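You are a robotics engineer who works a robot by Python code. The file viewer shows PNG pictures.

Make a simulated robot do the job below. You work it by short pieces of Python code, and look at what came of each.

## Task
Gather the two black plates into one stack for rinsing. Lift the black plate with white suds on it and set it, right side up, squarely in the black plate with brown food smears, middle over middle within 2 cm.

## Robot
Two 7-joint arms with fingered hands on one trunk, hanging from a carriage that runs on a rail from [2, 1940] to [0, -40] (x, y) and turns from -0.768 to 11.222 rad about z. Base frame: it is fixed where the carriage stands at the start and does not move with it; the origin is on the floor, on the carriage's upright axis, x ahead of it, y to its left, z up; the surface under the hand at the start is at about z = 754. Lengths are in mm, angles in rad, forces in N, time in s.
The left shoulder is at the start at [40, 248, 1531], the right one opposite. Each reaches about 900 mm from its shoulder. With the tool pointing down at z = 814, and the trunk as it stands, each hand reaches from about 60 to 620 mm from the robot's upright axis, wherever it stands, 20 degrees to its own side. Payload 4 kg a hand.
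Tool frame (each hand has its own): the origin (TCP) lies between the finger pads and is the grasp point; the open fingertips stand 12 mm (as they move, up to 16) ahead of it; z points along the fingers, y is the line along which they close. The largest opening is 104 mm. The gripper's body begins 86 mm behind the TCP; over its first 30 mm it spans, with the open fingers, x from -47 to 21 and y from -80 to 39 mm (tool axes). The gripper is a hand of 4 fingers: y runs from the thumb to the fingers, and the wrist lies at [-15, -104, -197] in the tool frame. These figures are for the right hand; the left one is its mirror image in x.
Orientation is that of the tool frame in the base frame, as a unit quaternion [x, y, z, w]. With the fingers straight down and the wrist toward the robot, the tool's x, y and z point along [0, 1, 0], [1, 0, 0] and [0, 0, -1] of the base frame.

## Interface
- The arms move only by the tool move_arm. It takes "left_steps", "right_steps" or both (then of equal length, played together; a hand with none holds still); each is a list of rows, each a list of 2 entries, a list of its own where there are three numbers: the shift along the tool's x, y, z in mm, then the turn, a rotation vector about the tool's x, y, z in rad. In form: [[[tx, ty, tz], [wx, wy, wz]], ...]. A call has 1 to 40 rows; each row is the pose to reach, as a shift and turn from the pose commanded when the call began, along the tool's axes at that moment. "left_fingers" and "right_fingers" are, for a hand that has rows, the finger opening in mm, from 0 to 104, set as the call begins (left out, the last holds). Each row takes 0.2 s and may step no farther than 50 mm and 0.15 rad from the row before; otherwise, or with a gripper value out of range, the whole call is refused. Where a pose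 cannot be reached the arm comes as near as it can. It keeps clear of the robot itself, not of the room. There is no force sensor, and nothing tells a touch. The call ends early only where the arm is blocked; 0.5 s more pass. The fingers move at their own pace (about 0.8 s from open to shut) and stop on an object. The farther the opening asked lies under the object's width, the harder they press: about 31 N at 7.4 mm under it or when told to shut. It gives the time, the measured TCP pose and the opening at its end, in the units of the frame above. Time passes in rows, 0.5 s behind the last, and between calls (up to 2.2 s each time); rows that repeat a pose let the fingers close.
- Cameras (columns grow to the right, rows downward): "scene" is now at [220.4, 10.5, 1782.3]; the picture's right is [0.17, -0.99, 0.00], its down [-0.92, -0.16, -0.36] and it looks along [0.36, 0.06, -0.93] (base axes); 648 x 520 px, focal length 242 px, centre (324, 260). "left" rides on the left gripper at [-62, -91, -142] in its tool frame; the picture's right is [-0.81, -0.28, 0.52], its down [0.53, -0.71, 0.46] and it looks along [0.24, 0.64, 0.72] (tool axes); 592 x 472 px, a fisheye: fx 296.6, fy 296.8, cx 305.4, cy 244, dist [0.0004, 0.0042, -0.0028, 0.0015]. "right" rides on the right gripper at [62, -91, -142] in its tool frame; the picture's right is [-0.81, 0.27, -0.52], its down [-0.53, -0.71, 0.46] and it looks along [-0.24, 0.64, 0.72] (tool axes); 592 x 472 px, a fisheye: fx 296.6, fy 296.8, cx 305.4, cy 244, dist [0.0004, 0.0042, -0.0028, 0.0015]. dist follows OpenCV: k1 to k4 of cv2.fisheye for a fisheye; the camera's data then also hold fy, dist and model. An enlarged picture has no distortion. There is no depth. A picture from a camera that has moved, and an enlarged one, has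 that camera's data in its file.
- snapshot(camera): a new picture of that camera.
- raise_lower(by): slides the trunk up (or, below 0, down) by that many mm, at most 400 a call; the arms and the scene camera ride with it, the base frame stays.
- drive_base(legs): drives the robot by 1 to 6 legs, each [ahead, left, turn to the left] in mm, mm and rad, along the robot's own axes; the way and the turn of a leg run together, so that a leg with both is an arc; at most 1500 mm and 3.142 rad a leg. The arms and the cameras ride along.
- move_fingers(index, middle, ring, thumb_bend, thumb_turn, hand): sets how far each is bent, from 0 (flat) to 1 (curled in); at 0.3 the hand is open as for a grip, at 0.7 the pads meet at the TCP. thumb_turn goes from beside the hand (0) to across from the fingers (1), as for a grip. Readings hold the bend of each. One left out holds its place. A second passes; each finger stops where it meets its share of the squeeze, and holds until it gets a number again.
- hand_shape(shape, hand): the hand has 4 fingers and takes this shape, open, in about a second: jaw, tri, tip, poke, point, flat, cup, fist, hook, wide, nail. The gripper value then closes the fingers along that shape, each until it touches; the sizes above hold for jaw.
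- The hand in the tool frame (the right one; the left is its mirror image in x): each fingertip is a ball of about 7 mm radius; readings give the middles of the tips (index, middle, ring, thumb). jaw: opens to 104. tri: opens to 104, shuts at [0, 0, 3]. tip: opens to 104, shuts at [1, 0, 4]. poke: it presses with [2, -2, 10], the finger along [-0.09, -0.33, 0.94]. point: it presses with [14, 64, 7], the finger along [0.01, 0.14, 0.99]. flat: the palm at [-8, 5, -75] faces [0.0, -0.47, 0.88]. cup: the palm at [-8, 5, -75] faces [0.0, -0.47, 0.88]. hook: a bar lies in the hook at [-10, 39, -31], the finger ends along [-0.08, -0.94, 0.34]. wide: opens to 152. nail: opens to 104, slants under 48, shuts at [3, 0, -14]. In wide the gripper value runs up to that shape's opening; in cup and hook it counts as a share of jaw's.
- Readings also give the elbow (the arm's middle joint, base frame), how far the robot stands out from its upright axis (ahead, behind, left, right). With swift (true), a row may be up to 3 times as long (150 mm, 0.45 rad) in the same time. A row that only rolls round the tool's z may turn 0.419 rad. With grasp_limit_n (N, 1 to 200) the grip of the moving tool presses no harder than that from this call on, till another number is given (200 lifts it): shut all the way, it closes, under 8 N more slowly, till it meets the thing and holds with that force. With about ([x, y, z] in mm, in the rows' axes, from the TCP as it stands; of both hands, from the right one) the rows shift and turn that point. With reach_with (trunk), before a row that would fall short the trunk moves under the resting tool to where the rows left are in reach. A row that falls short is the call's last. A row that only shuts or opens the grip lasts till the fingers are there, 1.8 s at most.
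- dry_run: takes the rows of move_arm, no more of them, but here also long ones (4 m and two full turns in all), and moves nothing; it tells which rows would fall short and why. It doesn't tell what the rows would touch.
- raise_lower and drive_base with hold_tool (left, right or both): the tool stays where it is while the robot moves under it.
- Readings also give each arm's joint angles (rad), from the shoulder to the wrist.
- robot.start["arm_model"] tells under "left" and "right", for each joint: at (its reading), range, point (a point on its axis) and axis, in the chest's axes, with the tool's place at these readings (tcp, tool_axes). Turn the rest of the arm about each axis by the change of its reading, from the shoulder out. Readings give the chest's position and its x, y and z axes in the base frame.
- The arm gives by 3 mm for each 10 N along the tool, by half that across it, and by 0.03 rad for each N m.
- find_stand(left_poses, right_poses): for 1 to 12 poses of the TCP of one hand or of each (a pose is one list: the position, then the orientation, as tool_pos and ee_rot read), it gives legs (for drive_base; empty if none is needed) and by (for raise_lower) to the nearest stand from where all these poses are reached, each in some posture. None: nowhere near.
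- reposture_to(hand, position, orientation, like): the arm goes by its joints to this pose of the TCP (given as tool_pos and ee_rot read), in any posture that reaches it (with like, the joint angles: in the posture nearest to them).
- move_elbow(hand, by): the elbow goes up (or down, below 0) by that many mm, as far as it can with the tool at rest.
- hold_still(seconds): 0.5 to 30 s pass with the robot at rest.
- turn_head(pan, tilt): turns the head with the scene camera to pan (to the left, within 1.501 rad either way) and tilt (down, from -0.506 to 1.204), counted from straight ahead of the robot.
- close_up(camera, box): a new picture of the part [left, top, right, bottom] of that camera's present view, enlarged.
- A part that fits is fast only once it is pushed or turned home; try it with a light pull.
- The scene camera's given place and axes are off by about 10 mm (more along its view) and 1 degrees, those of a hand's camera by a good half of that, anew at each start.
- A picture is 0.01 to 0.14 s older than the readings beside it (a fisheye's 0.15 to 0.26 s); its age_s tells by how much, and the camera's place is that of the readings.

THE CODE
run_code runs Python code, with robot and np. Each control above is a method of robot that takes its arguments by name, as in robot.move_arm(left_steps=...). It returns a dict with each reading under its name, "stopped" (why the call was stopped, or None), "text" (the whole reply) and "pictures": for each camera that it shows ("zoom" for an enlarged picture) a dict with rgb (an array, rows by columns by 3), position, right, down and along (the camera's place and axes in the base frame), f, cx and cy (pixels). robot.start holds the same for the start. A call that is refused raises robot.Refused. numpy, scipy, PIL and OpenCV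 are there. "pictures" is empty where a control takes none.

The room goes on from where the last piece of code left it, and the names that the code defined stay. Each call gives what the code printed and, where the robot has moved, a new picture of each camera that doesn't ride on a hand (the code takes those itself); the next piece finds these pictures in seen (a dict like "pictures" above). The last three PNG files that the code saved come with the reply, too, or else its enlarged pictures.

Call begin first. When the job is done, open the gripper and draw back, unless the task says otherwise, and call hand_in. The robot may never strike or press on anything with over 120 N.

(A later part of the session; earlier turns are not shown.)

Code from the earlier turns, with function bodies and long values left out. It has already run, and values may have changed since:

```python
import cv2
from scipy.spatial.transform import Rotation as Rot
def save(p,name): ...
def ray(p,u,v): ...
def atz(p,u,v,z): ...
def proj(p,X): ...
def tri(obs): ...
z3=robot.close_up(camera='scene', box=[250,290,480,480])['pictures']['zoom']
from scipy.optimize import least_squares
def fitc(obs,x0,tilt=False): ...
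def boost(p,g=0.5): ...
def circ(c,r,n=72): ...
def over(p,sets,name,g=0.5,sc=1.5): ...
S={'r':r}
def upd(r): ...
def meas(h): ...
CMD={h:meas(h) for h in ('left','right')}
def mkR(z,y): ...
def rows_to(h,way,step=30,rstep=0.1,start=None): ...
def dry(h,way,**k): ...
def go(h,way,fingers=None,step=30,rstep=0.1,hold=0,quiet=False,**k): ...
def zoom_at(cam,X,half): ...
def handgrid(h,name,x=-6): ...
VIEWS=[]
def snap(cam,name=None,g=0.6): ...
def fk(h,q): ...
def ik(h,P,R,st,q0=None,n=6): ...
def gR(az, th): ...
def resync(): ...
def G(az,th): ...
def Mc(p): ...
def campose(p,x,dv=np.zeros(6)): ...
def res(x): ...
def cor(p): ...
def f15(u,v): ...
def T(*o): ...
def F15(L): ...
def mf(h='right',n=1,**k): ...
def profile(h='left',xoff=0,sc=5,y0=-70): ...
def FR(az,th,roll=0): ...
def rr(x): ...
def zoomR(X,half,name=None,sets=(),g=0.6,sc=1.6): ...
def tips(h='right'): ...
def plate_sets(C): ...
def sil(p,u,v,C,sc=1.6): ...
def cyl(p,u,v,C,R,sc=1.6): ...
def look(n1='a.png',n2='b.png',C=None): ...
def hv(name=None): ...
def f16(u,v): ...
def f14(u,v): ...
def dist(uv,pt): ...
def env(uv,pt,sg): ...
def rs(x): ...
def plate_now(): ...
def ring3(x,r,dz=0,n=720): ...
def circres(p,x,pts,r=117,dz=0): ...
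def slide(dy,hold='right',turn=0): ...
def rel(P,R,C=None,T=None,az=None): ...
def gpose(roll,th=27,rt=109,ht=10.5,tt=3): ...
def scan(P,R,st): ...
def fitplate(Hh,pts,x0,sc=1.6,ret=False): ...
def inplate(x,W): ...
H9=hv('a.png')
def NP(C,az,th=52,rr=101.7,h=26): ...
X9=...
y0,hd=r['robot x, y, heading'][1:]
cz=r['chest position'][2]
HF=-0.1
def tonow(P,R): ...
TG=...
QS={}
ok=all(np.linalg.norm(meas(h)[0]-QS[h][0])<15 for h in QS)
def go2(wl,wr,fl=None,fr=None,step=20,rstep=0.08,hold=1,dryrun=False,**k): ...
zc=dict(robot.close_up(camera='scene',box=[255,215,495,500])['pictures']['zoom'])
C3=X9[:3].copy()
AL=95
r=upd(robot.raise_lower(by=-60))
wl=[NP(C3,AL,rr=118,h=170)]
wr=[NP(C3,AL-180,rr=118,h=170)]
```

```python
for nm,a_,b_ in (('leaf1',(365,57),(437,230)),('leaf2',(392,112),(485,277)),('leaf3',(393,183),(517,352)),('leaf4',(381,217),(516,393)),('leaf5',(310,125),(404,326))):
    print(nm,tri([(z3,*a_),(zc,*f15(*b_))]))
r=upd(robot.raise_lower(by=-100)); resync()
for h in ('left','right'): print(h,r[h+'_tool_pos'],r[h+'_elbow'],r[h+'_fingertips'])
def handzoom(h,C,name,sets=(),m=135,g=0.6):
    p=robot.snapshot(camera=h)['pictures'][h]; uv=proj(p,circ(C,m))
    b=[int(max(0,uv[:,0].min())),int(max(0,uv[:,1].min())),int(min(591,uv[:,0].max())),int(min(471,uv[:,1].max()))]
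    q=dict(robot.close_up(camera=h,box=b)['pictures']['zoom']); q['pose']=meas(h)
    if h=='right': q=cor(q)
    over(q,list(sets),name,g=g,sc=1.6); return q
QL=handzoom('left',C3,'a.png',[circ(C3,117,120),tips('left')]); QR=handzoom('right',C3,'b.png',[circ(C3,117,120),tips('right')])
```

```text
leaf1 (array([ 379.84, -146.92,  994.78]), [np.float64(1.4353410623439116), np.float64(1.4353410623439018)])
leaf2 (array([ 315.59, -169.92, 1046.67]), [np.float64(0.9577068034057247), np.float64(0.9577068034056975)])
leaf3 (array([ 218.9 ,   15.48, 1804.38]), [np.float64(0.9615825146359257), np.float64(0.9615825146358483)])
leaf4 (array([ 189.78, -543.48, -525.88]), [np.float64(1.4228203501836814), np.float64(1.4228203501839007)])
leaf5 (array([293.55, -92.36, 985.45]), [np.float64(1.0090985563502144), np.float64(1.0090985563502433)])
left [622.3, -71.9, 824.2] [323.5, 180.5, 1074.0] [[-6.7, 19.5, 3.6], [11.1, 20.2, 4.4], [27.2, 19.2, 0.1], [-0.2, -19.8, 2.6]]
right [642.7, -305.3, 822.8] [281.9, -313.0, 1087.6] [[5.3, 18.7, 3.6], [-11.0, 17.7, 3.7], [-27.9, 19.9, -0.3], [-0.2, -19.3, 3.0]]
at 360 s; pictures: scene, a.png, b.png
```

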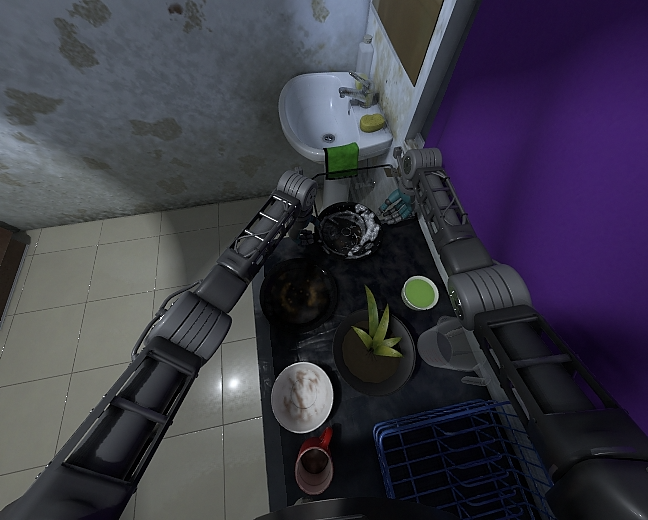

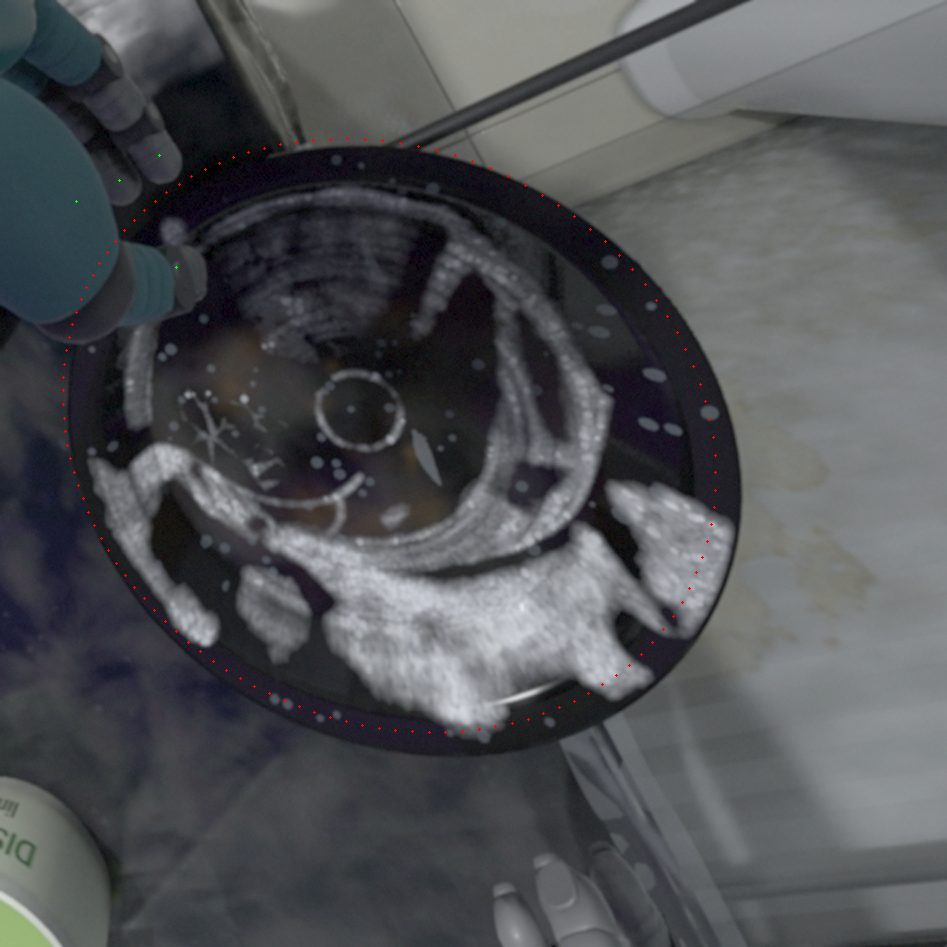

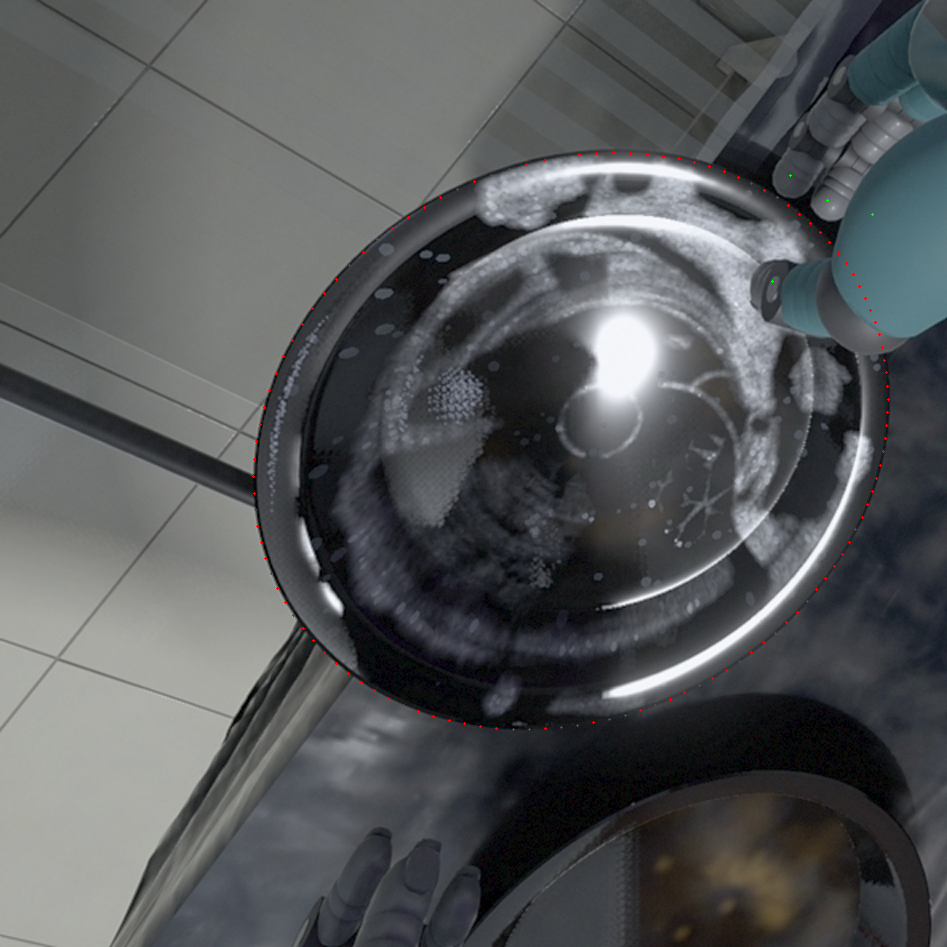

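```python
V2=cor(VIEWS[2]) if VIEWS[2]['cam']=='right' else None
for i,p in enumerate(VIEWS[:7]): print(i,p['cam'],p['position'])
V=[p for p in VIEWS if p['cam']=='right'][1]
for nm,a_,b_ in (('leaf1',(230,577),(437,230)),('leaf2',(236,688),(485,277)),('leaf5',(89,657),(404,326))):
    print(nm,tri([(cor(V),*f15(*a_)),(zc,*f15(*b_))]))
r=upd(robot.raise_lower(by=-25)); resync()
C3=np.array([632.2,-189.5,778]); far=np.array([np.sin(np.radians(AL)),-np.cos(np.radians(AL)),0])
def pair(C,al,rr,h,th=52,sh=3):
    f=np.array([np.sin(np.radians(al)),-np.cos(np.radians(al)),0])*sh
    a,b=NP(C,al,th,rr,h),NP(C,al-180,th,rr,h); return (a[0]+f,a[1]),(b[0]+f,b[1])
def trel(C):
    for h in ('left','right'):
        d=tips(h)-C; print(h,np.c_[np.hypot(d[:,0],d[:,1]),d[:,2]+24,d@far].round(1).tolist())
a,b=pair(C3,AL,116,27)
if go2([a],[b],dryrun=True):
    go2([a],[b],step=5,hold=2); trel(C3)
def both(n1='a.png',n2='b.png',half=60):
    out=[]
    for h,nm in (('left',n1),('right',n2)):
        t=tips(h); q=dict(zoom_at(h,(t[0]+t[3])/2,half)); over(q,[],nm,g=0.5,sc=1.4); out.append(q)
    return out
_=both()
```

```text
0 left [ 350.3  229.2 1265.8]
1 scene [ 169.9   80.8 1800. ]
2 scene [ 234.4  -22.9 1796. ]
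3 right [ 409.9 -275.1 1142.3]
4 right [ 389.4 -165.5 1222.4]
5 right [ 498.5  299.7 1160.8]
6 right [ 496.3  207.  1064.9]
leaf1 (array([ 410.27, -173.17,  865.32]), [np.float64(0.2236234545904898), np.float64(0.22362345459050445)])
leaf2 (array([ 337.36, -206.42,  900.73]), [np.float64(0.11343751649734432), np.float64(0.11343751649732099)])
leaf5 (array([ 302.99, -105.58,  887.77]), [np.float64(2.761361042725307), np.float64(2.761361042725327)])
every row is in reach
left fingertips at the last pose, as now bent (base frame): [[630.0, -60.0, 765.0], [613.0, -61.0, 764.0], [597.0, -60.0, 768.0], [627.0, -90.0, 790.0]]
right fingertips at the last pose, as now bent (base frame): [[653.0, -316.0, 767.0], [636.0, -318.0, 767.0], [619.0, -322.0, 770.0], [644.0, -287.0, 791.0]]
left [624.5 -73.3 780. ] err [-0.58  0.38 -1.  ] rot 0.003 w 23.8 elbow [331.7, 178.9, 1055.5] [0.946, -0.068, -0.915, 0.721, 0.679, -1.466, 2.374]
right [ 645.3 -304.6  781.2] err [0.  0.2 0.2] rot 0.002 w 22.8 elbow [290.3, -304.6, 1067.0] [0.967, 0.143, -0.311, 0.518, 0.353, -1.463, 1.405]
chest [-0.5, 9.9, 1228.9]
left [[129.9, 11.2, 9.2], [130.0, 10.1, -8.6], [133.8, 14.1, -24.7], [99.2, 36.1, 2.6]]
right [[128.6, 12.8, 8.3], [127.7, 13.4, -8.0], [134.0, 15.2, -24.9], [98.8, 36.7, 2.8]]
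at 362 s; pictures: scene, a.png, b.png
```

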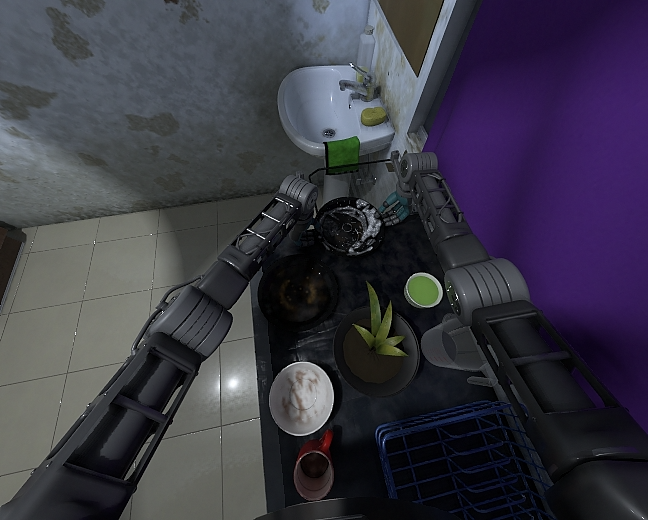

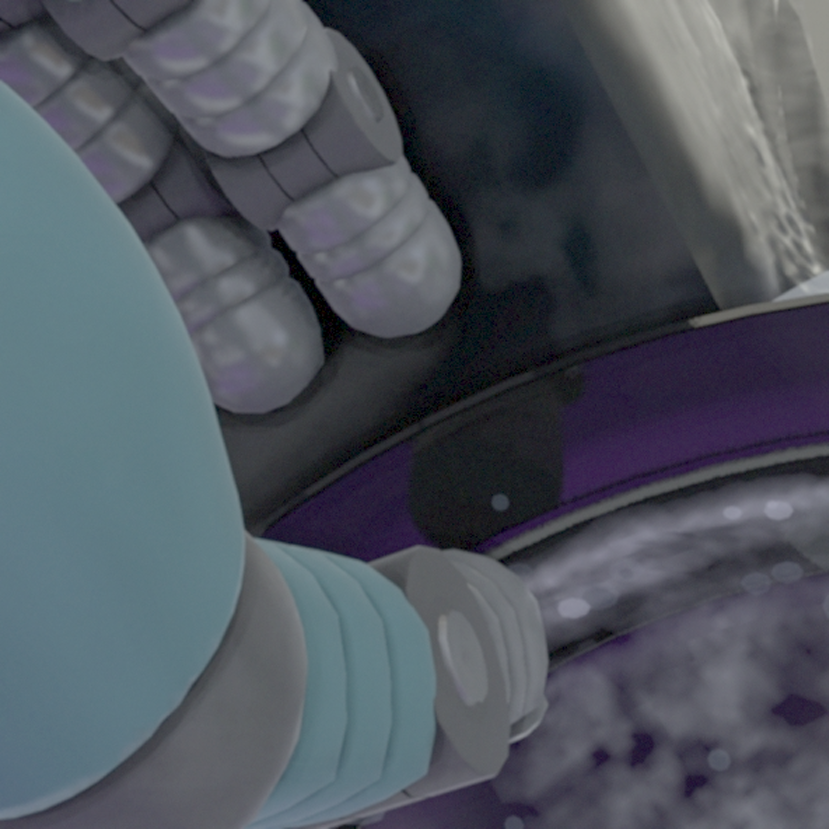

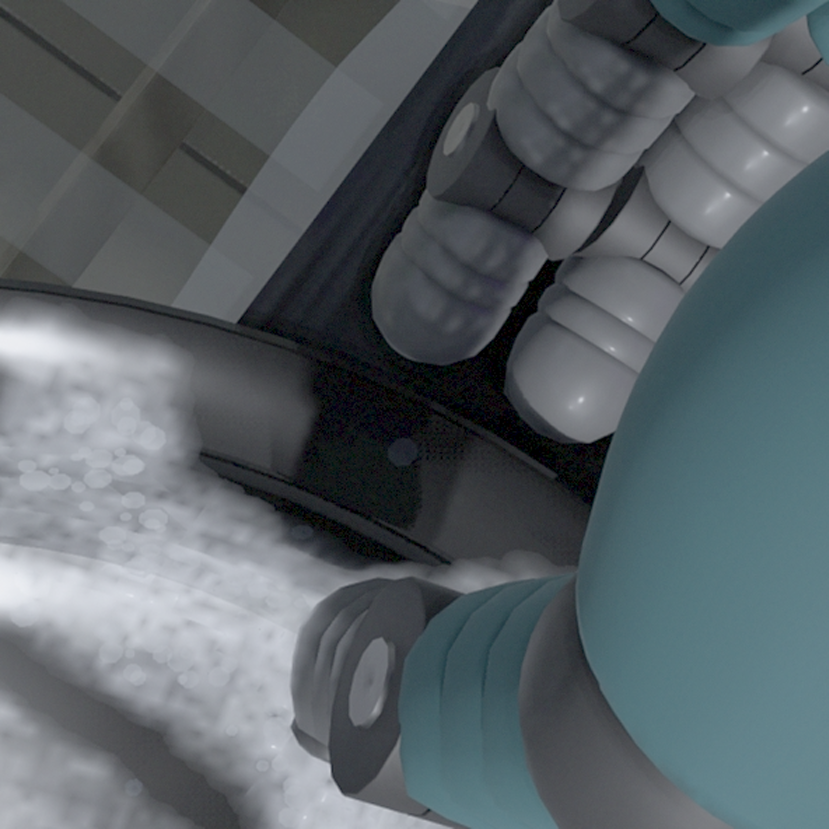

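```python
eL=np.array([np.cos(np.radians(AL)),np.sin(np.radians(AL)),0])
pl,pr=CMD['left'][0].copy(),CMD['right'][0].copy()
go2([(pl-eL*2,None),(pl-eL*15,None)],[(pr+[0,0,-2],None),(pr+eL*12.5+[0,0,-2],None)],step=3,hold=2); trel(C3)
_=both('c.png','b.png')
pl,pr=CMD['left'][0].copy(),CMD['right'][0].copy()
go2([(pl,None)],[(pr,None)],fl=0,fr=0,hold=5,grasp_limit_n=12); trel(C3)
print(S['r']['left_fingertips'],S['r']['right_fingertips'])
_=both()
```

```text
left [625.9 -87.7 780. ] err [-0.49  0.92 -1.  ] rot 0.003 w 23.8 elbow [338.8, 165.6, 1078.1] [1.038, -0.089, -1.129, 0.623, 0.89, -1.386, 2.412]
right [ 644.  -291.5  778.7] err [-0.21  0.84 -0.3 ] rot 0.004 w 22.8 elbow [287.6, -302.0, 1065.8] [0.948, 0.129, -0.316, 0.541, 0.347, -1.466, 1.428]
chest [-1.0, 10.4, 1231.1]
left [[115.5, 11.2, 9.3], [115.5, 10.1, -8.5], [119.6, 14.1, -24.6], [84.8, 36.1, 2.8]]
right [[115.5, 10.4, 8.1], [114.6, 10.9, -8.2], [121.1, 12.8, -25.1], [85.6, 34.2, 2.7]]
left [626.2 -88.  780. ] err [-0.19  0.62 -1.  ] rot 0.005 w 2.7 elbow [338.8, 165.6, 1078.1] [1.038, -0.089, -1.129, 0.621, 0.888, -1.384, 2.41]
right [ 644.1 -291.2  778.6] err [-0.11  1.14 -0.4 ] rot 0.005 w 0.0 elbow [287.6, -302.0, 1065.8] [0.949, 0.129, -0.314, 0.539, 0.347, -1.464, 1.426]
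chest [-0.9, 10.4, 1231.1]
left [[106.7, 18.6, 9.4], [105.9, 17.9, -7.8], [109.5, 22.0, -23.8], [95.7, 28.2, 2.6]]
right [[107.2, 17.1, 7.5], [106.2, 16.9, -8.6], [113.4, 17.3, -23.9], [96.6, 25.5, 2.8]]
[[-6.5, 8.2, 3.0], [10.7, 8.1, 3.9], [26.7, 6.5, -0.1], [0.3, -6.1, 1.9]] [[4.5, 8.2, 3.1], [-11.6, 7.5, 3.9], [-26.8, 11.3, 0.5], [-0.2, -5.1, 2.9]]
at 367 s; pictures: scene, c.png, a.png, b.png
```

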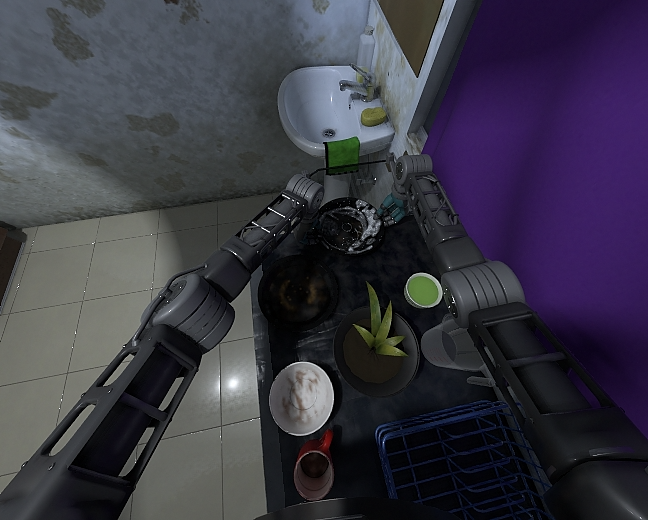

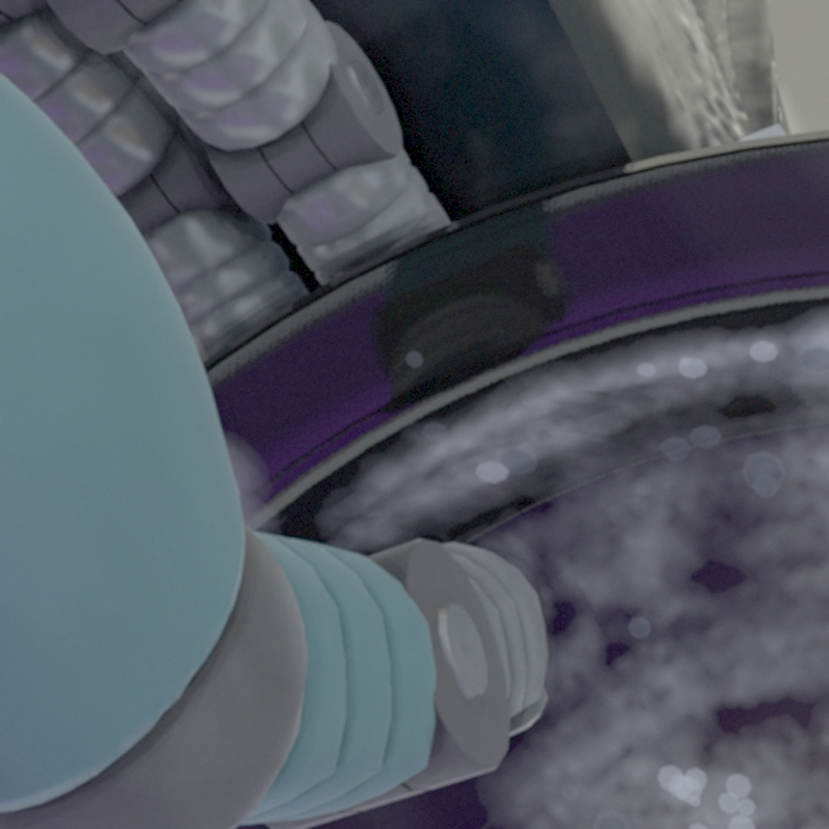

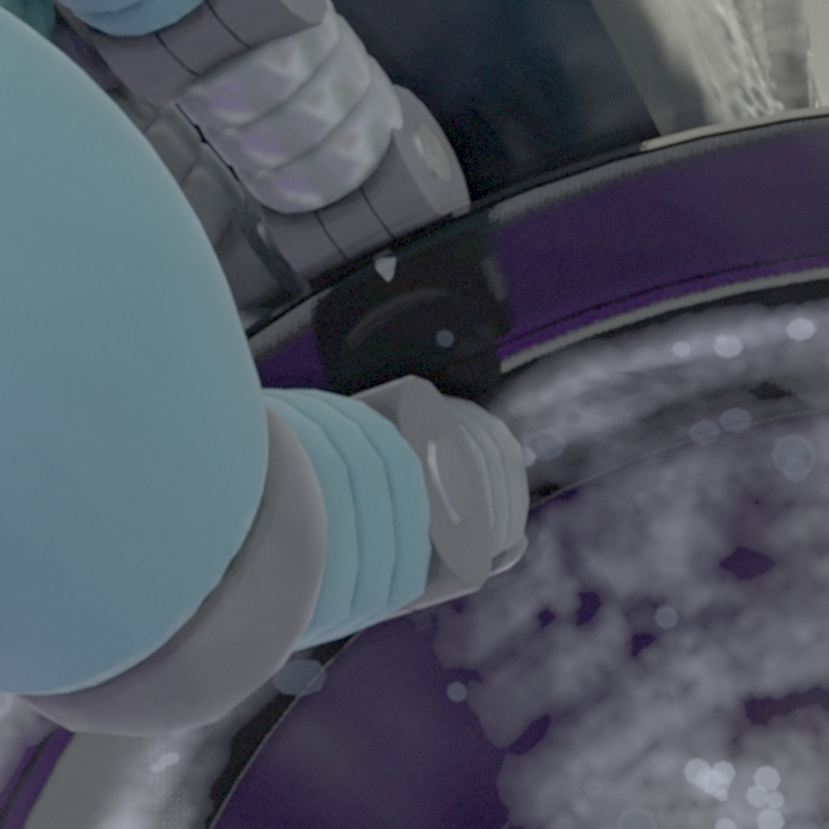

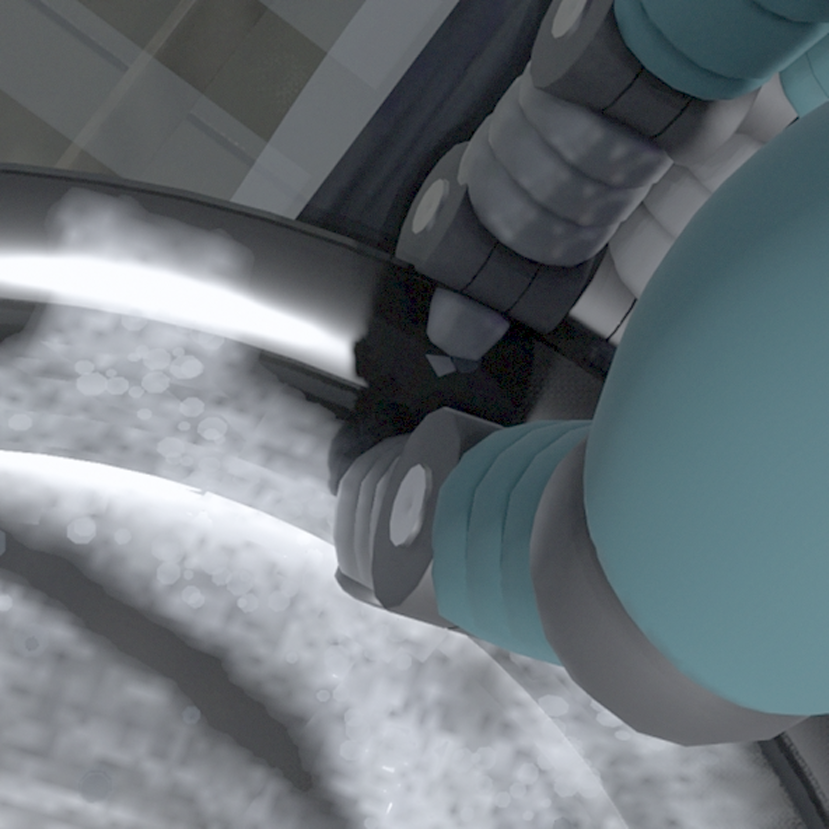

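```python
pl,pr=CMD['left'][0].copy(),CMD['right'][0].copy()
go2([(pl+[0,0,15],None)],[(pr+[0,0,15],None)],step=3,hold=2); trel(C3+[0,0,15])
BOXR=None
def rimfit(q,x0,name=None,ex=None,w=10):
    # refine a rim circle on image edges
    g=cv2.GaussianBlur(boost(q,0.5).astype(np.float32),(0,0),1.0); x=np.array(x0,float)
    return x
QR=handzoom('right',C3+[0,0,18],'b.png',[circ(C3+[0,0,17],117,120)])
QL=handzoom('left',C3+[0,0,18],'a.png',[])
```

```text
left [626.9 -87.4 794.6] err [ 0.51  1.22 -1.4 ] rot 0.005 w 2.7 elbow [352.3, 178.8, 1094.1] [1.105, -0.044, -1.286, 0.679, 1.054, -1.375, 2.464]
right [ 643.2 -291.7  793.8] err [-1.01  0.64 -0.2 ] rot 0.005 w 0.0 elbow [282.7, -305.8, 1062.9] [0.932, 0.141, -0.311, 0.62, 0.349, -1.524, 1.44]
chest [-0.9, 10.4, 1231.1]
left [[107.3, 18.2, 10.2], [106.4, 17.5, -7.0], [109.6, 21.9, -22.6], [96.2, 27.8, 3.3]]
right [[106.6, 17.2, 6.7], [106.7, 17.1, -9.6], [114.0, 17.5, -24.8], [97.0, 25.7, 1.9]]
at 368 s; pictures: scene, b.png, a.png
```

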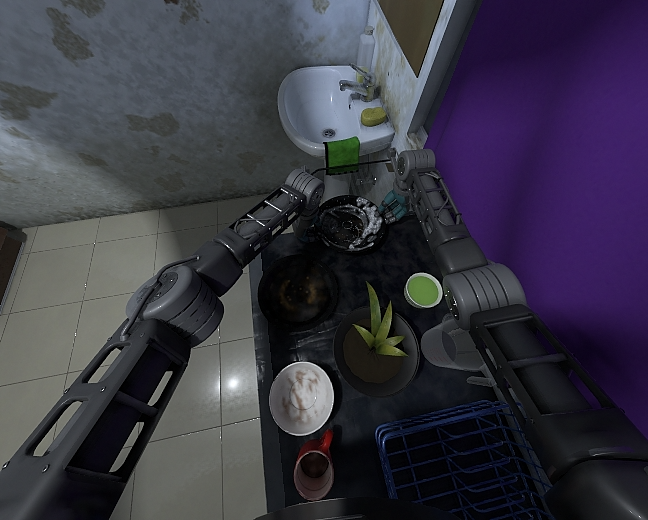

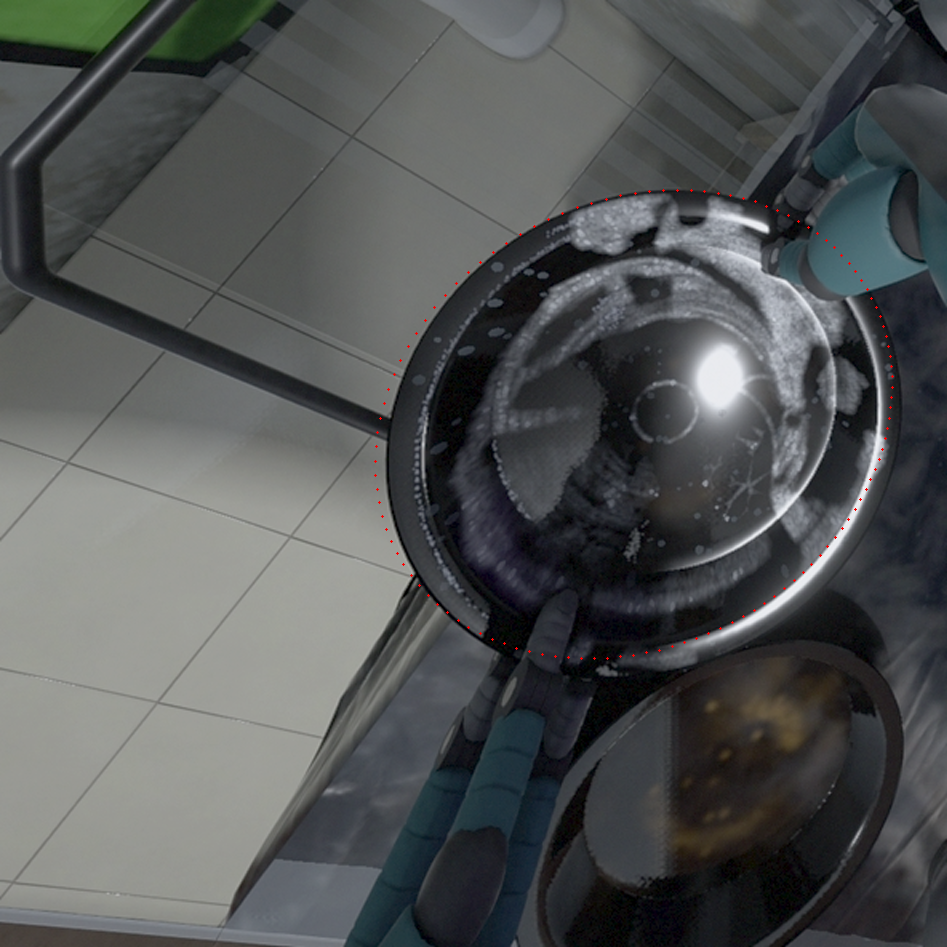

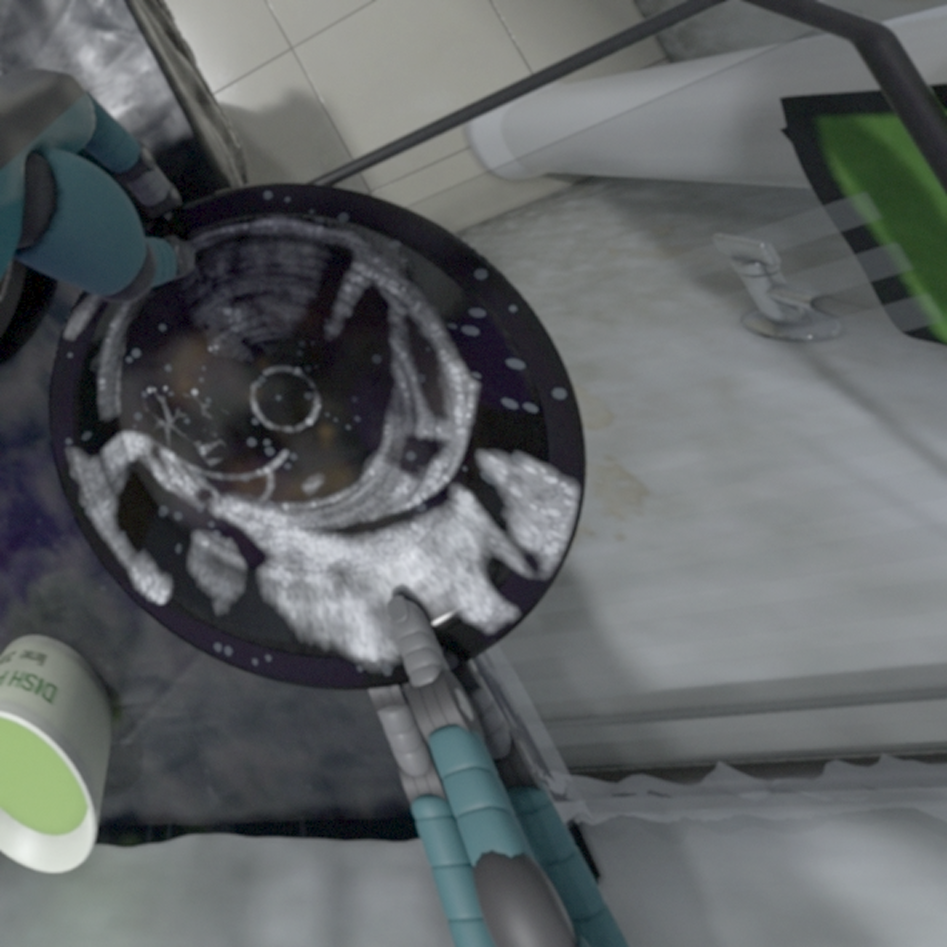

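```python
XA=fitplate(QR,[(387,460),(400,380),(440,310),(500,252),(580,207),(670,190),(750,199),(880,315),(901,400),(885,495),(830,582),(750,643),(650,675),(490,645),(430,595),(398,530)],[630,-189,796,0,0])
XD=fitplate(QR,[(538,895),(560,800),(620,722),(700,665),(790,641),(860,655),(895,700),(903,760),(880,845),(830,915)],[444,10,778,0,0])
mid0=(meas('left')[0]+meas('right')[0])/2; dC=XA[:3]-mid0; print('centre - hands mid',dC)
r=upd(robot.raise_lower(by=35))
for h in CMD: CMD[h]=(CMD[h][0]+[0,0,35],CMD[h][1])
print(r['left_tool_pos'],r['right_tool_pos'],r['chest position'],r['left_fingertips'],r['right_fingertips'])
CD=np.array([444.6,10.0,778])
def carry(dxy,dz,dal,C):
    Rz=Rot.from_rotvec([0,0,np.radians(dal)]); out=[]
    for h in ('left','right'):
        p,R=CMD[h]; out.append((C+Rz.apply(p-C)+[dxy[0],dxy[1],dz],Rz*R))
    return out
Cn=XA[:3]+[0,0,35]; dxy=(CD-Cn)[:2]
W=[carry(dxy*t,0,7*t,Cn) for t in (0.25,0.5,0.75,1)]
print(W[-1][0][0],W[-1][1][0])
go2([w[0] for w in W],[w[1] for w in W],step=10,dryrun=True)
st=(r['robot x, y, heading'][1],r['robot x, y, heading'][2],r['chest position'][2])
for dz in (0,60):
  for i,h in enumerate(('left','right')):
    e,q,pts=ik(h,*W[-1][i],(st[0],st[1],st[2]+dz),q0=r[h+'_joint angles'],n=1); print(dz,h,e,q,pts[3])
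```

```text
plate [ 632.25 -188.78  797.63] [0.05 5.21] [-0.1  1.1 -0.1 -1.2 -0.2  0.1  1.4 -1.2 -0.3  0.6  0.5 -0.1 -0.5 -0.4
  0.8 -0.5]
plate [424.52  22.33 769.65] [0.93 2.16] [-0.6  1.2 -0.1 -0.6 -0.8  1.5 -0.2 -1.   0.3  0.3]
centre - hands mid [-2.8   0.77  3.43]
[626.6, -88.6, 828.7] [643.6, -290.5, 828.5] [-0.1, 10.0, 1264.4] [[-6.5, 8.2, 3.0], [10.7, 8.1, 3.9], [26.2, 6.2, -0.3], [0.3, -6.1, 1.9]] [[4.7, 7.5, 3.7], [-11.6, 7.5, 3.9], [-26.8, 11.3, 0.5], [-0.2, -5.1, 2.9]]
[426.58 108.7  831.  ] [469.1  -91.34 829.  ]
every row is in reach
left fingertips at the last pose, as now bent (base frame): [[431.0, 115.0, 823.0], [415.0, 110.0, 823.0], [399.0, 108.0, 827.0], [427.0, 103.0, 832.0]]
right fingertips at the last pose, as now bent (base frame): [[474.0, -94.0, 822.0], [459.0, -97.0, 822.0], [444.0, -105.0, 824.0], [468.0, -85.0, 831.0]]
0 left 0.0011817409841659912 [ 0.56  0.8  -1.04  2.01  0.87 -1.57  2.9 ] [ 229.96  450.61 1063.76]
0 right 0.0006921834025750405 [ 0.35  0.1  -0.51  1.63  0.28 -1.88  1.8 ] [ 148.   -271.18  968.79]
60 left 0.001081221490196036 [ 0.58  0.78 -1.19  1.88  0.83 -1.41  2.9 ] [ 233.84  444.87 1121.43]
60 right 0.005175799997555121 [ 0.32  0.11 -0.54  1.5   0.27 -1.72  1.79] [ 139.46 -272.6  1025.23]
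at 369 s; pictures: scene
```

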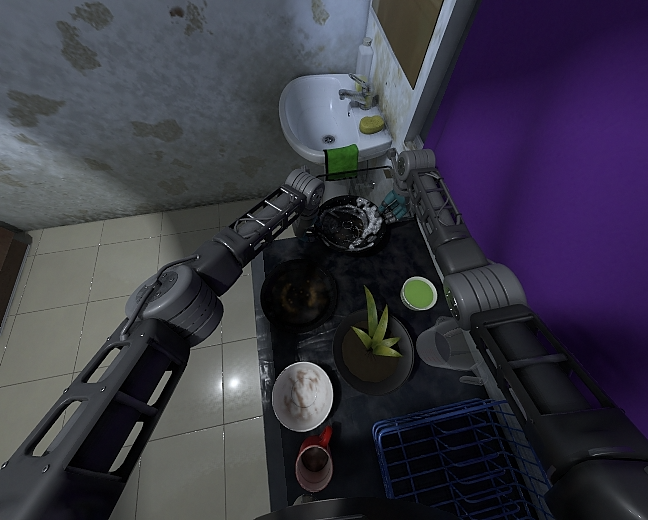

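```python
def fit_flat(q,pts,z=778,sc=1.6):
    P_=[((u+.5)/sc-.5,(v+.5)/sc-.5) for u,v in pts]
    s=least_squares(lambda x:circres(q,np.array([x[0],x[1],z,0,0]),P_),[444,10]); print('flat',s.x,np.round(s.fun,1)); return s.x
fit_flat(QR,[(538,895),(560,800),(620,722),(700,665),(790,641),(860,655),(895,700),(903,760),(880,845),(830,915)])
W=[carry(dxy*t,0,10*t,Cn) for t in (0.25,0.5,0.75,1)]
ok=go2([w[0] for w in W],[w[1] for w in W],step=10,dryrun=True)
go2([w[0] for w in W[:2]],[w[1] for w in W[:2]],step=8,hold=1)
print(S['r']['left_fingertips'],S['r']['right_fingertips'])
Cm=Cn+np.r_[dxy*0.5,0]
QR=handzoom('right',Cm,'b.png',[ring3(np.r_[Cm,XA[3:]],117,0,120),circ(CD,117,120)],m=150)
```

```text
flat [434.74   9.63] [-6.8  0.4  2.5  3.   0.8 -1.2 -4.9 -3.9  1.   3.2]
every row is in reach
left fingertips at the last pose, as now bent (base frame): [[426.0, 114.0, 823.0], [410.0, 108.0, 823.0], [394.0, 106.0, 827.0], [423.0, 102.0, 832.0]]
right fingertips at the last pose, as now bent (base frame): [[480.0, -92.0, 822.0], [464.0, -96.0, 822.0], [450.0, -105.0, 824.0], [472.0, -84.0, 831.0]]
left [523.2   9.3 830.1] err [-0.66 -0.57 -0.9 ] rot 0.006 w 3.6 elbow [323.5, 347.2, 1090.8] [0.929, 0.469, -1.3, 1.534, 1.018, -1.491, 2.857]
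right [ 558.3 -189.9  830.1] err [-1.07  1.62  1.1 ] rot 0.004 w 0.0 elbow [209.1, -314.1, 1016.4] [0.6, 0.215, -0.478, 1.281, 0.456, -1.744, 1.679]
chest [0.1, 9.9, 1264.4]
[[-6.5, 8.2, 3.0], [11.1, 6.2, 4.0], [26.2, 6.2, -0.3], [0.3, -6.1, 1.9]] [[6.4, 9.1, 4.0], [-10.8, 6.8, 3.5], [-26.1, 9.8, 1.1], [-0.2, -5.1, 2.9]]
at 374 s; pictures: scene, b.png
```

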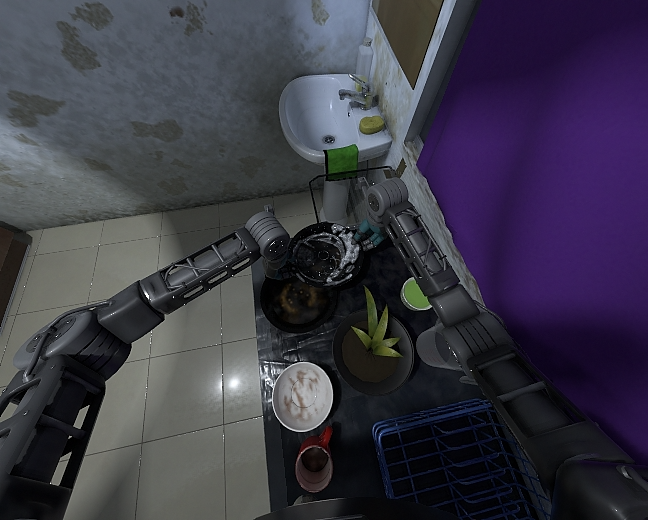

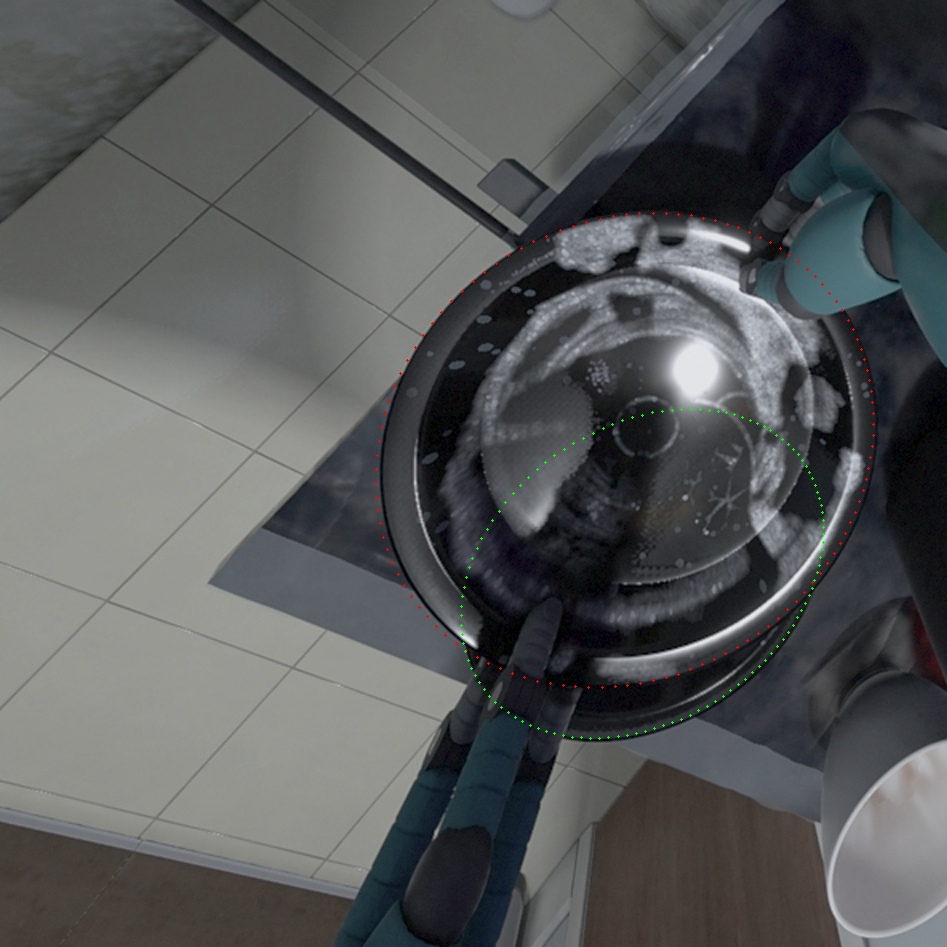

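```python
r=upd(robot.raise_lower(by=50))
for h in CMD: CMD[h]=(CMD[h][0]+[0,0,50],CMD[h][1])
print(r['left_tool_pos'],r['right_tool_pos'],r['chest position'])
W2=[[(p+[0,0,dz],R) for p,R in W[k]] for k,dz in ((2,18),(3,-3))]
if go2([w[0] for w in W2],[w[1] for w in W2],step=8,dryrun=True):
    go2([w[0] for w in W2],[w[1] for w in W2],step=8,hold=2)
    print(S['r']['left_fingertips'],S['r']['right_fingertips'])
    Cm=np.r_[CD[:2],Cn[2]-3]
    QR=handzoom('right',Cm,'b.png',[ring3(np.r_[Cm,XA[3:]],117,0,120),circ(CD,117,120)],m=140)
    Z=zoom_at('scene',[444,10,800],65); over(Z,[],'a.png',g=0.5,sc=1.6)
```

```text
[521.9, 9.5, 880.1] [557.5, -190.4, 880.1] [-0.7, 9.2, 1312.7]
every row is in reach
left fingertips at the last pose, as now bent (base frame): [[425.0, 114.0, 820.0], [410.0, 107.0, 820.0], [393.0, 105.0, 824.0], [422.0, 102.0, 829.0]]
right fingertips at the last pose, as now bent (base frame): [[481.0, -93.0, 819.0], [463.0, -97.0, 819.0], [450.0, -104.0, 822.0], [472.0, -84.0, 828.0]]
left [420.3 107.2 826.6] err [-1.14 -0.42 -1.4 ] rot 0.002 w 3.4 elbow [241.5, 450.1, 1124.3] [0.654, 0.81, -1.278, 1.915, 0.866, -1.386, 3.009]
right [473.7 -89.1 825.7] err [-0.67  0.82 -0.3 ] rot 0.008 w 0.0 elbow [166.1, -310.3, 1035.5] [0.443, 0.225, -0.717, 1.484, 0.473, -1.677, 1.88]
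chest [0.2, 10.2, 1314.4]
[[-6.5, 8.2, 3.0], [11.1, 6.2, 4.0], [26.2, 6.2, -0.3], [0.3, -6.1, 1.9]] [[5.4, 7.8, 3.8], [-11.8, 7.6, 3.9], [-27.3, 8.5, 0.0], [-0.2, -5.1, 2.9]]
at 379 s; pictures: scene, b.png, a.png
```

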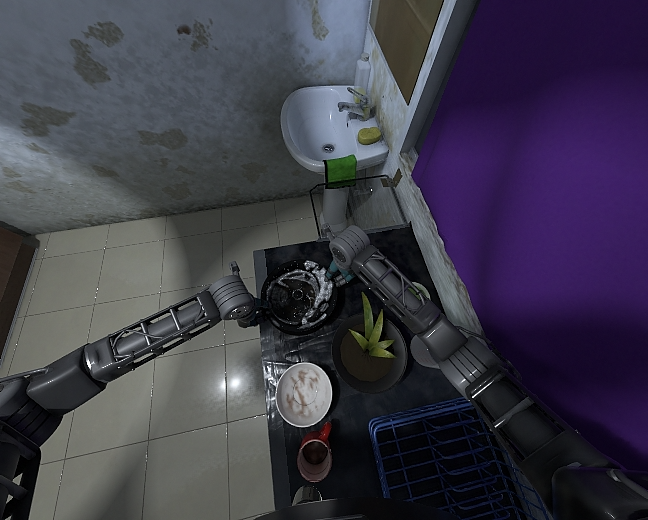

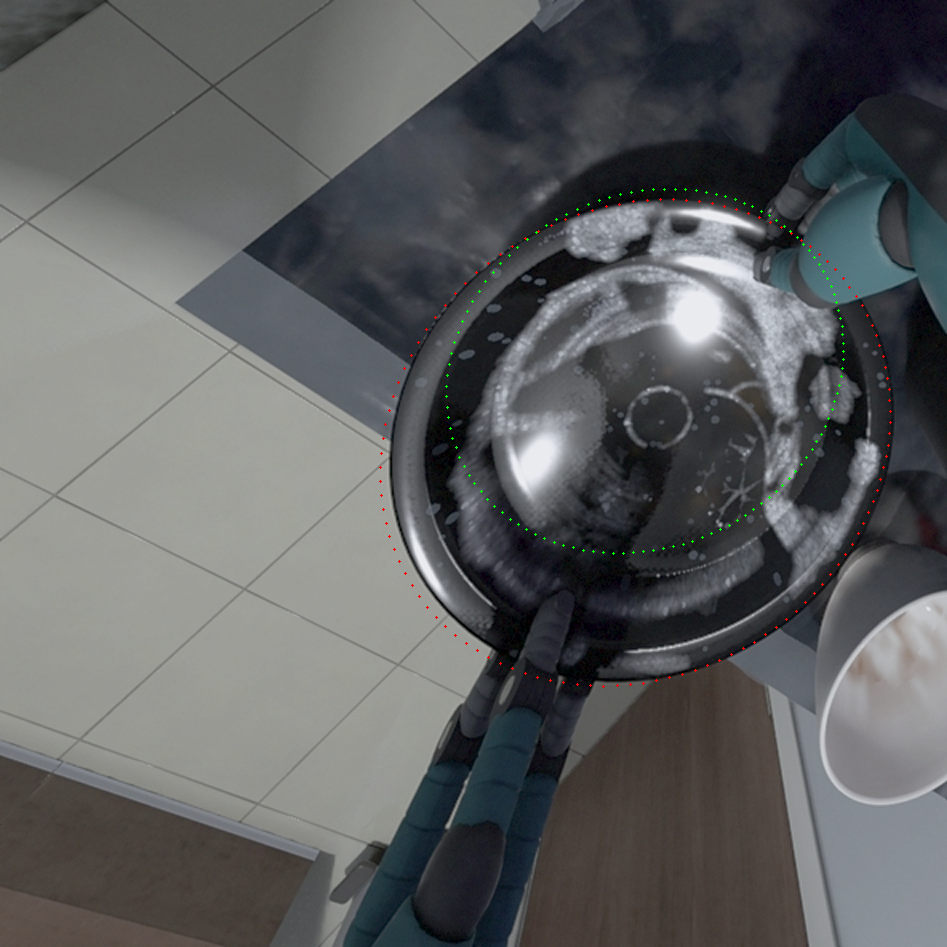

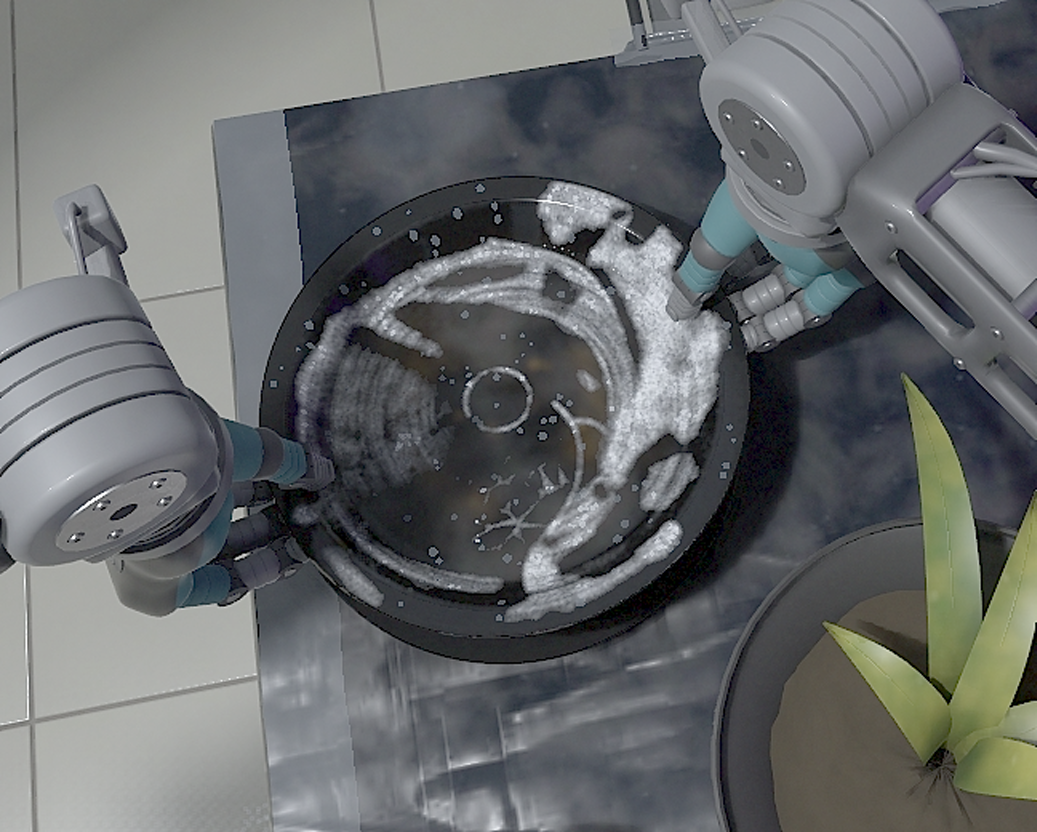

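```python
XB=fitplate(QR,[(391,460),(402,385),(440,317),(500,259),(580,215),(660,199),(740,210),(868,320),(893,410),(878,500),(820,590),(750,645),(680,674),(610,681),(490,645),(432,590),(402,530)],[444,10,829,0,0])
mid=(meas('left')[0]+meas('right')[0])/2; print(mid, XB[:3]-mid)
# scene check: calibrate the scene zoom's direction on the counter corner and the lower rim, then fit the upper rim
up=[(259,420),(275,335),(330,255),(410,197),(510,176),(600,190),(670,230),(750,380),(735,480),(680,560),(600,615),(500,638),(400,615),(320,560)]
lo=[(400,632),(450,655),(510,663),(570,653),(630,627)]
def sc_cor(q,w):
    q2=dict(q); Mx=Mc(q)@Rot.from_rotvec(w).as_matrix(); q2['right'],q2['down'],q2['along']=Mx.T; return q2
U=[f16(*x) for x in up]; Lw=[f16(*x) for x in lo]
s=least_squares(lambda w:circres(sc_cor(Z,[w[0],w[1],0]),XB,U),[0,0],x_scale=[.01,.01]); print(s.x*1000,np.round(s.fun,1))
Zc=sc_cor(Z,[s.x[0],s.x[1],0]); print('lower rim residual px',np.round(circres(Zc,np.r_[CD,0,0],Lw),1), 'px/mm',Z['f']/800)
over(Zc,[ring3(XB,117,0,150),circ(CD,117,150)],'a.png',g=0.5,sc=1.6)
```

```text
plate [444.27  10.35 828.43] [-1.38  6.63] [ 0.   1.5  0.1 -1.4 -0.4  0.6  0.6 -1.   0.5  0.5 -0.7 -0.4  0.6  0.3
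  0.  -0.4 -0.5]
[447.     9.05 826.15] [-2.73  1.3   2.28]
[-8.73  6.63] [5.7 6.4 5.3 6.4 4.5 3.5 2.5 4.8 6.7 6.2 6.1 5.5 1.4 1.2]
lower rim residual px [6.  8.9 9.9 9.1 8.7] px/mm 1.207625
at 379 s; pictures: a.png
```

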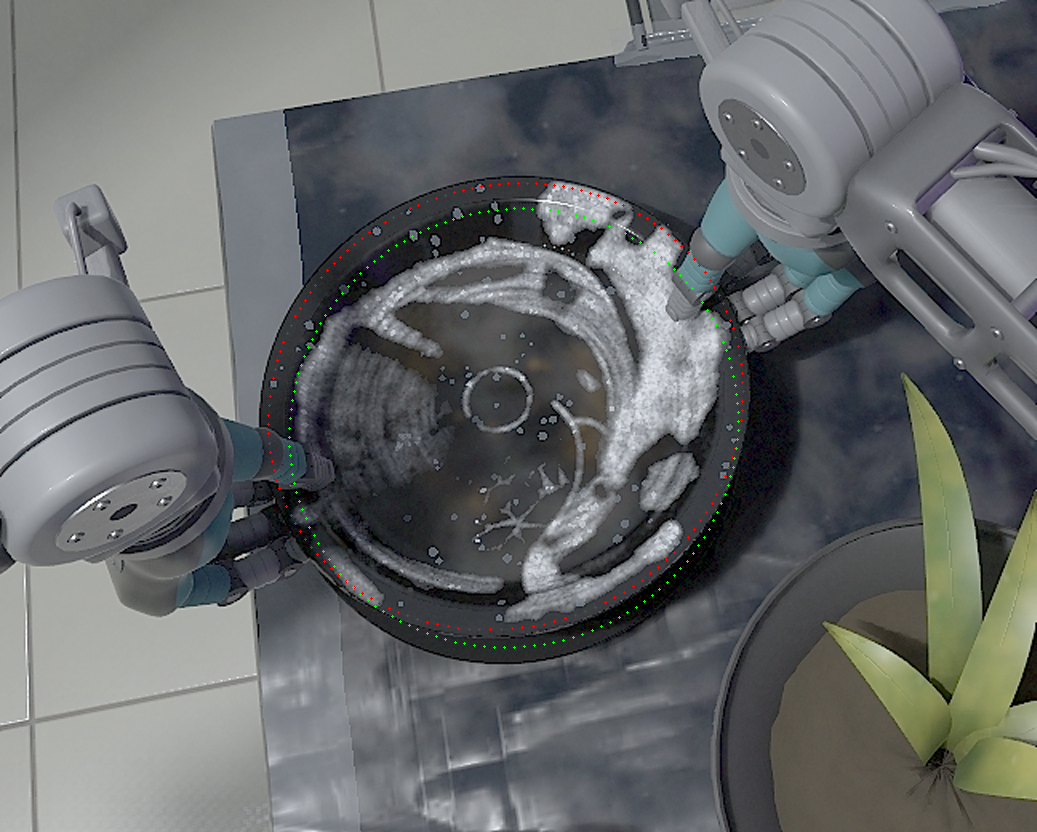

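```python
axis=np.array([np.cos(np.radians(105)),np.sin(np.radians(105)),0]); Cc=XB[:3].copy()
def rigid(Rw,d,C):
    return [(C+Rw.apply(CMD[h][0]-C)+d,Rw*CMD[h][1]) for h in ('left','right')]
Rw=Rot.from_rotvec([0,0,np.radians(-3)])*Rot.from_rotvec(-axis*np.radians(5))
w1=rigid(Rw,np.array([-1,0,-12.]),Cc); w2=rigid(Rw,np.array([-1,0,-29.]),Cc)
if go2([w1[0],w2[0]],[w1[1],w2[1]],step=3,rstep=0.02,dryrun=True):
    go2([w1[0],w2[0]],[w1[1],w2[1]],step=3,rstep=0.02,hold=2); trel(CD)
    Cm=np.r_[CD[:2],799]
    QR=handzoom('right',Cm,'b.png',[circ(Cm,117,120),circ(CD,117,120)],m=140)
    Z=zoom_at('scene',[444,10,790],60); over(Z,[],'a.png',g=0.5,sc=1.6)
```

```text
every row is in reach
left fingertips at the last pose, as now bent (base frame): [[430.0, 115.0, 792.0], [414.0, 109.0, 791.0], [398.0, 108.0, 792.0], [426.0, 103.0, 800.0]]
right fingertips at the last pose, as now bent (base frame): [[475.0, -93.0, 791.0], [458.0, -97.0, 790.0], [443.0, -103.0, 791.0], [466.0, -85.0, 799.0]]
left [424.9 107.4 799.1] err [-0.68 -1.28 -0.17] rot 0.005 w 3.4 elbow [200.2, 434.6, 1080.8] [0.408, 0.73, -1.061, 1.873, 0.632, -1.407, 2.866]
right [467.4 -91.  797.6] err [-0.87  0.31  0.32] rot 0.007 w 0.0 elbow [140.9, -319.4, 1026.9] [0.365, 0.264, -0.735, 1.517, 0.421, -1.536, 1.939]
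chest [0.0, 10.3, 1314.3]
left [[104.3, 38.2, -4.7], [102.2, 37.2, -21.8], [107.4, 39.3, -37.4], [93.4, 47.3, -10.9]]
right [[107.5, 36.3, 20.4], [107.6, 34.9, 3.4], [113.2, 36.0, -11.8], [97.7, 44.5, 12.9]]
at 383 s; pictures: scene, b.png, a.png
```

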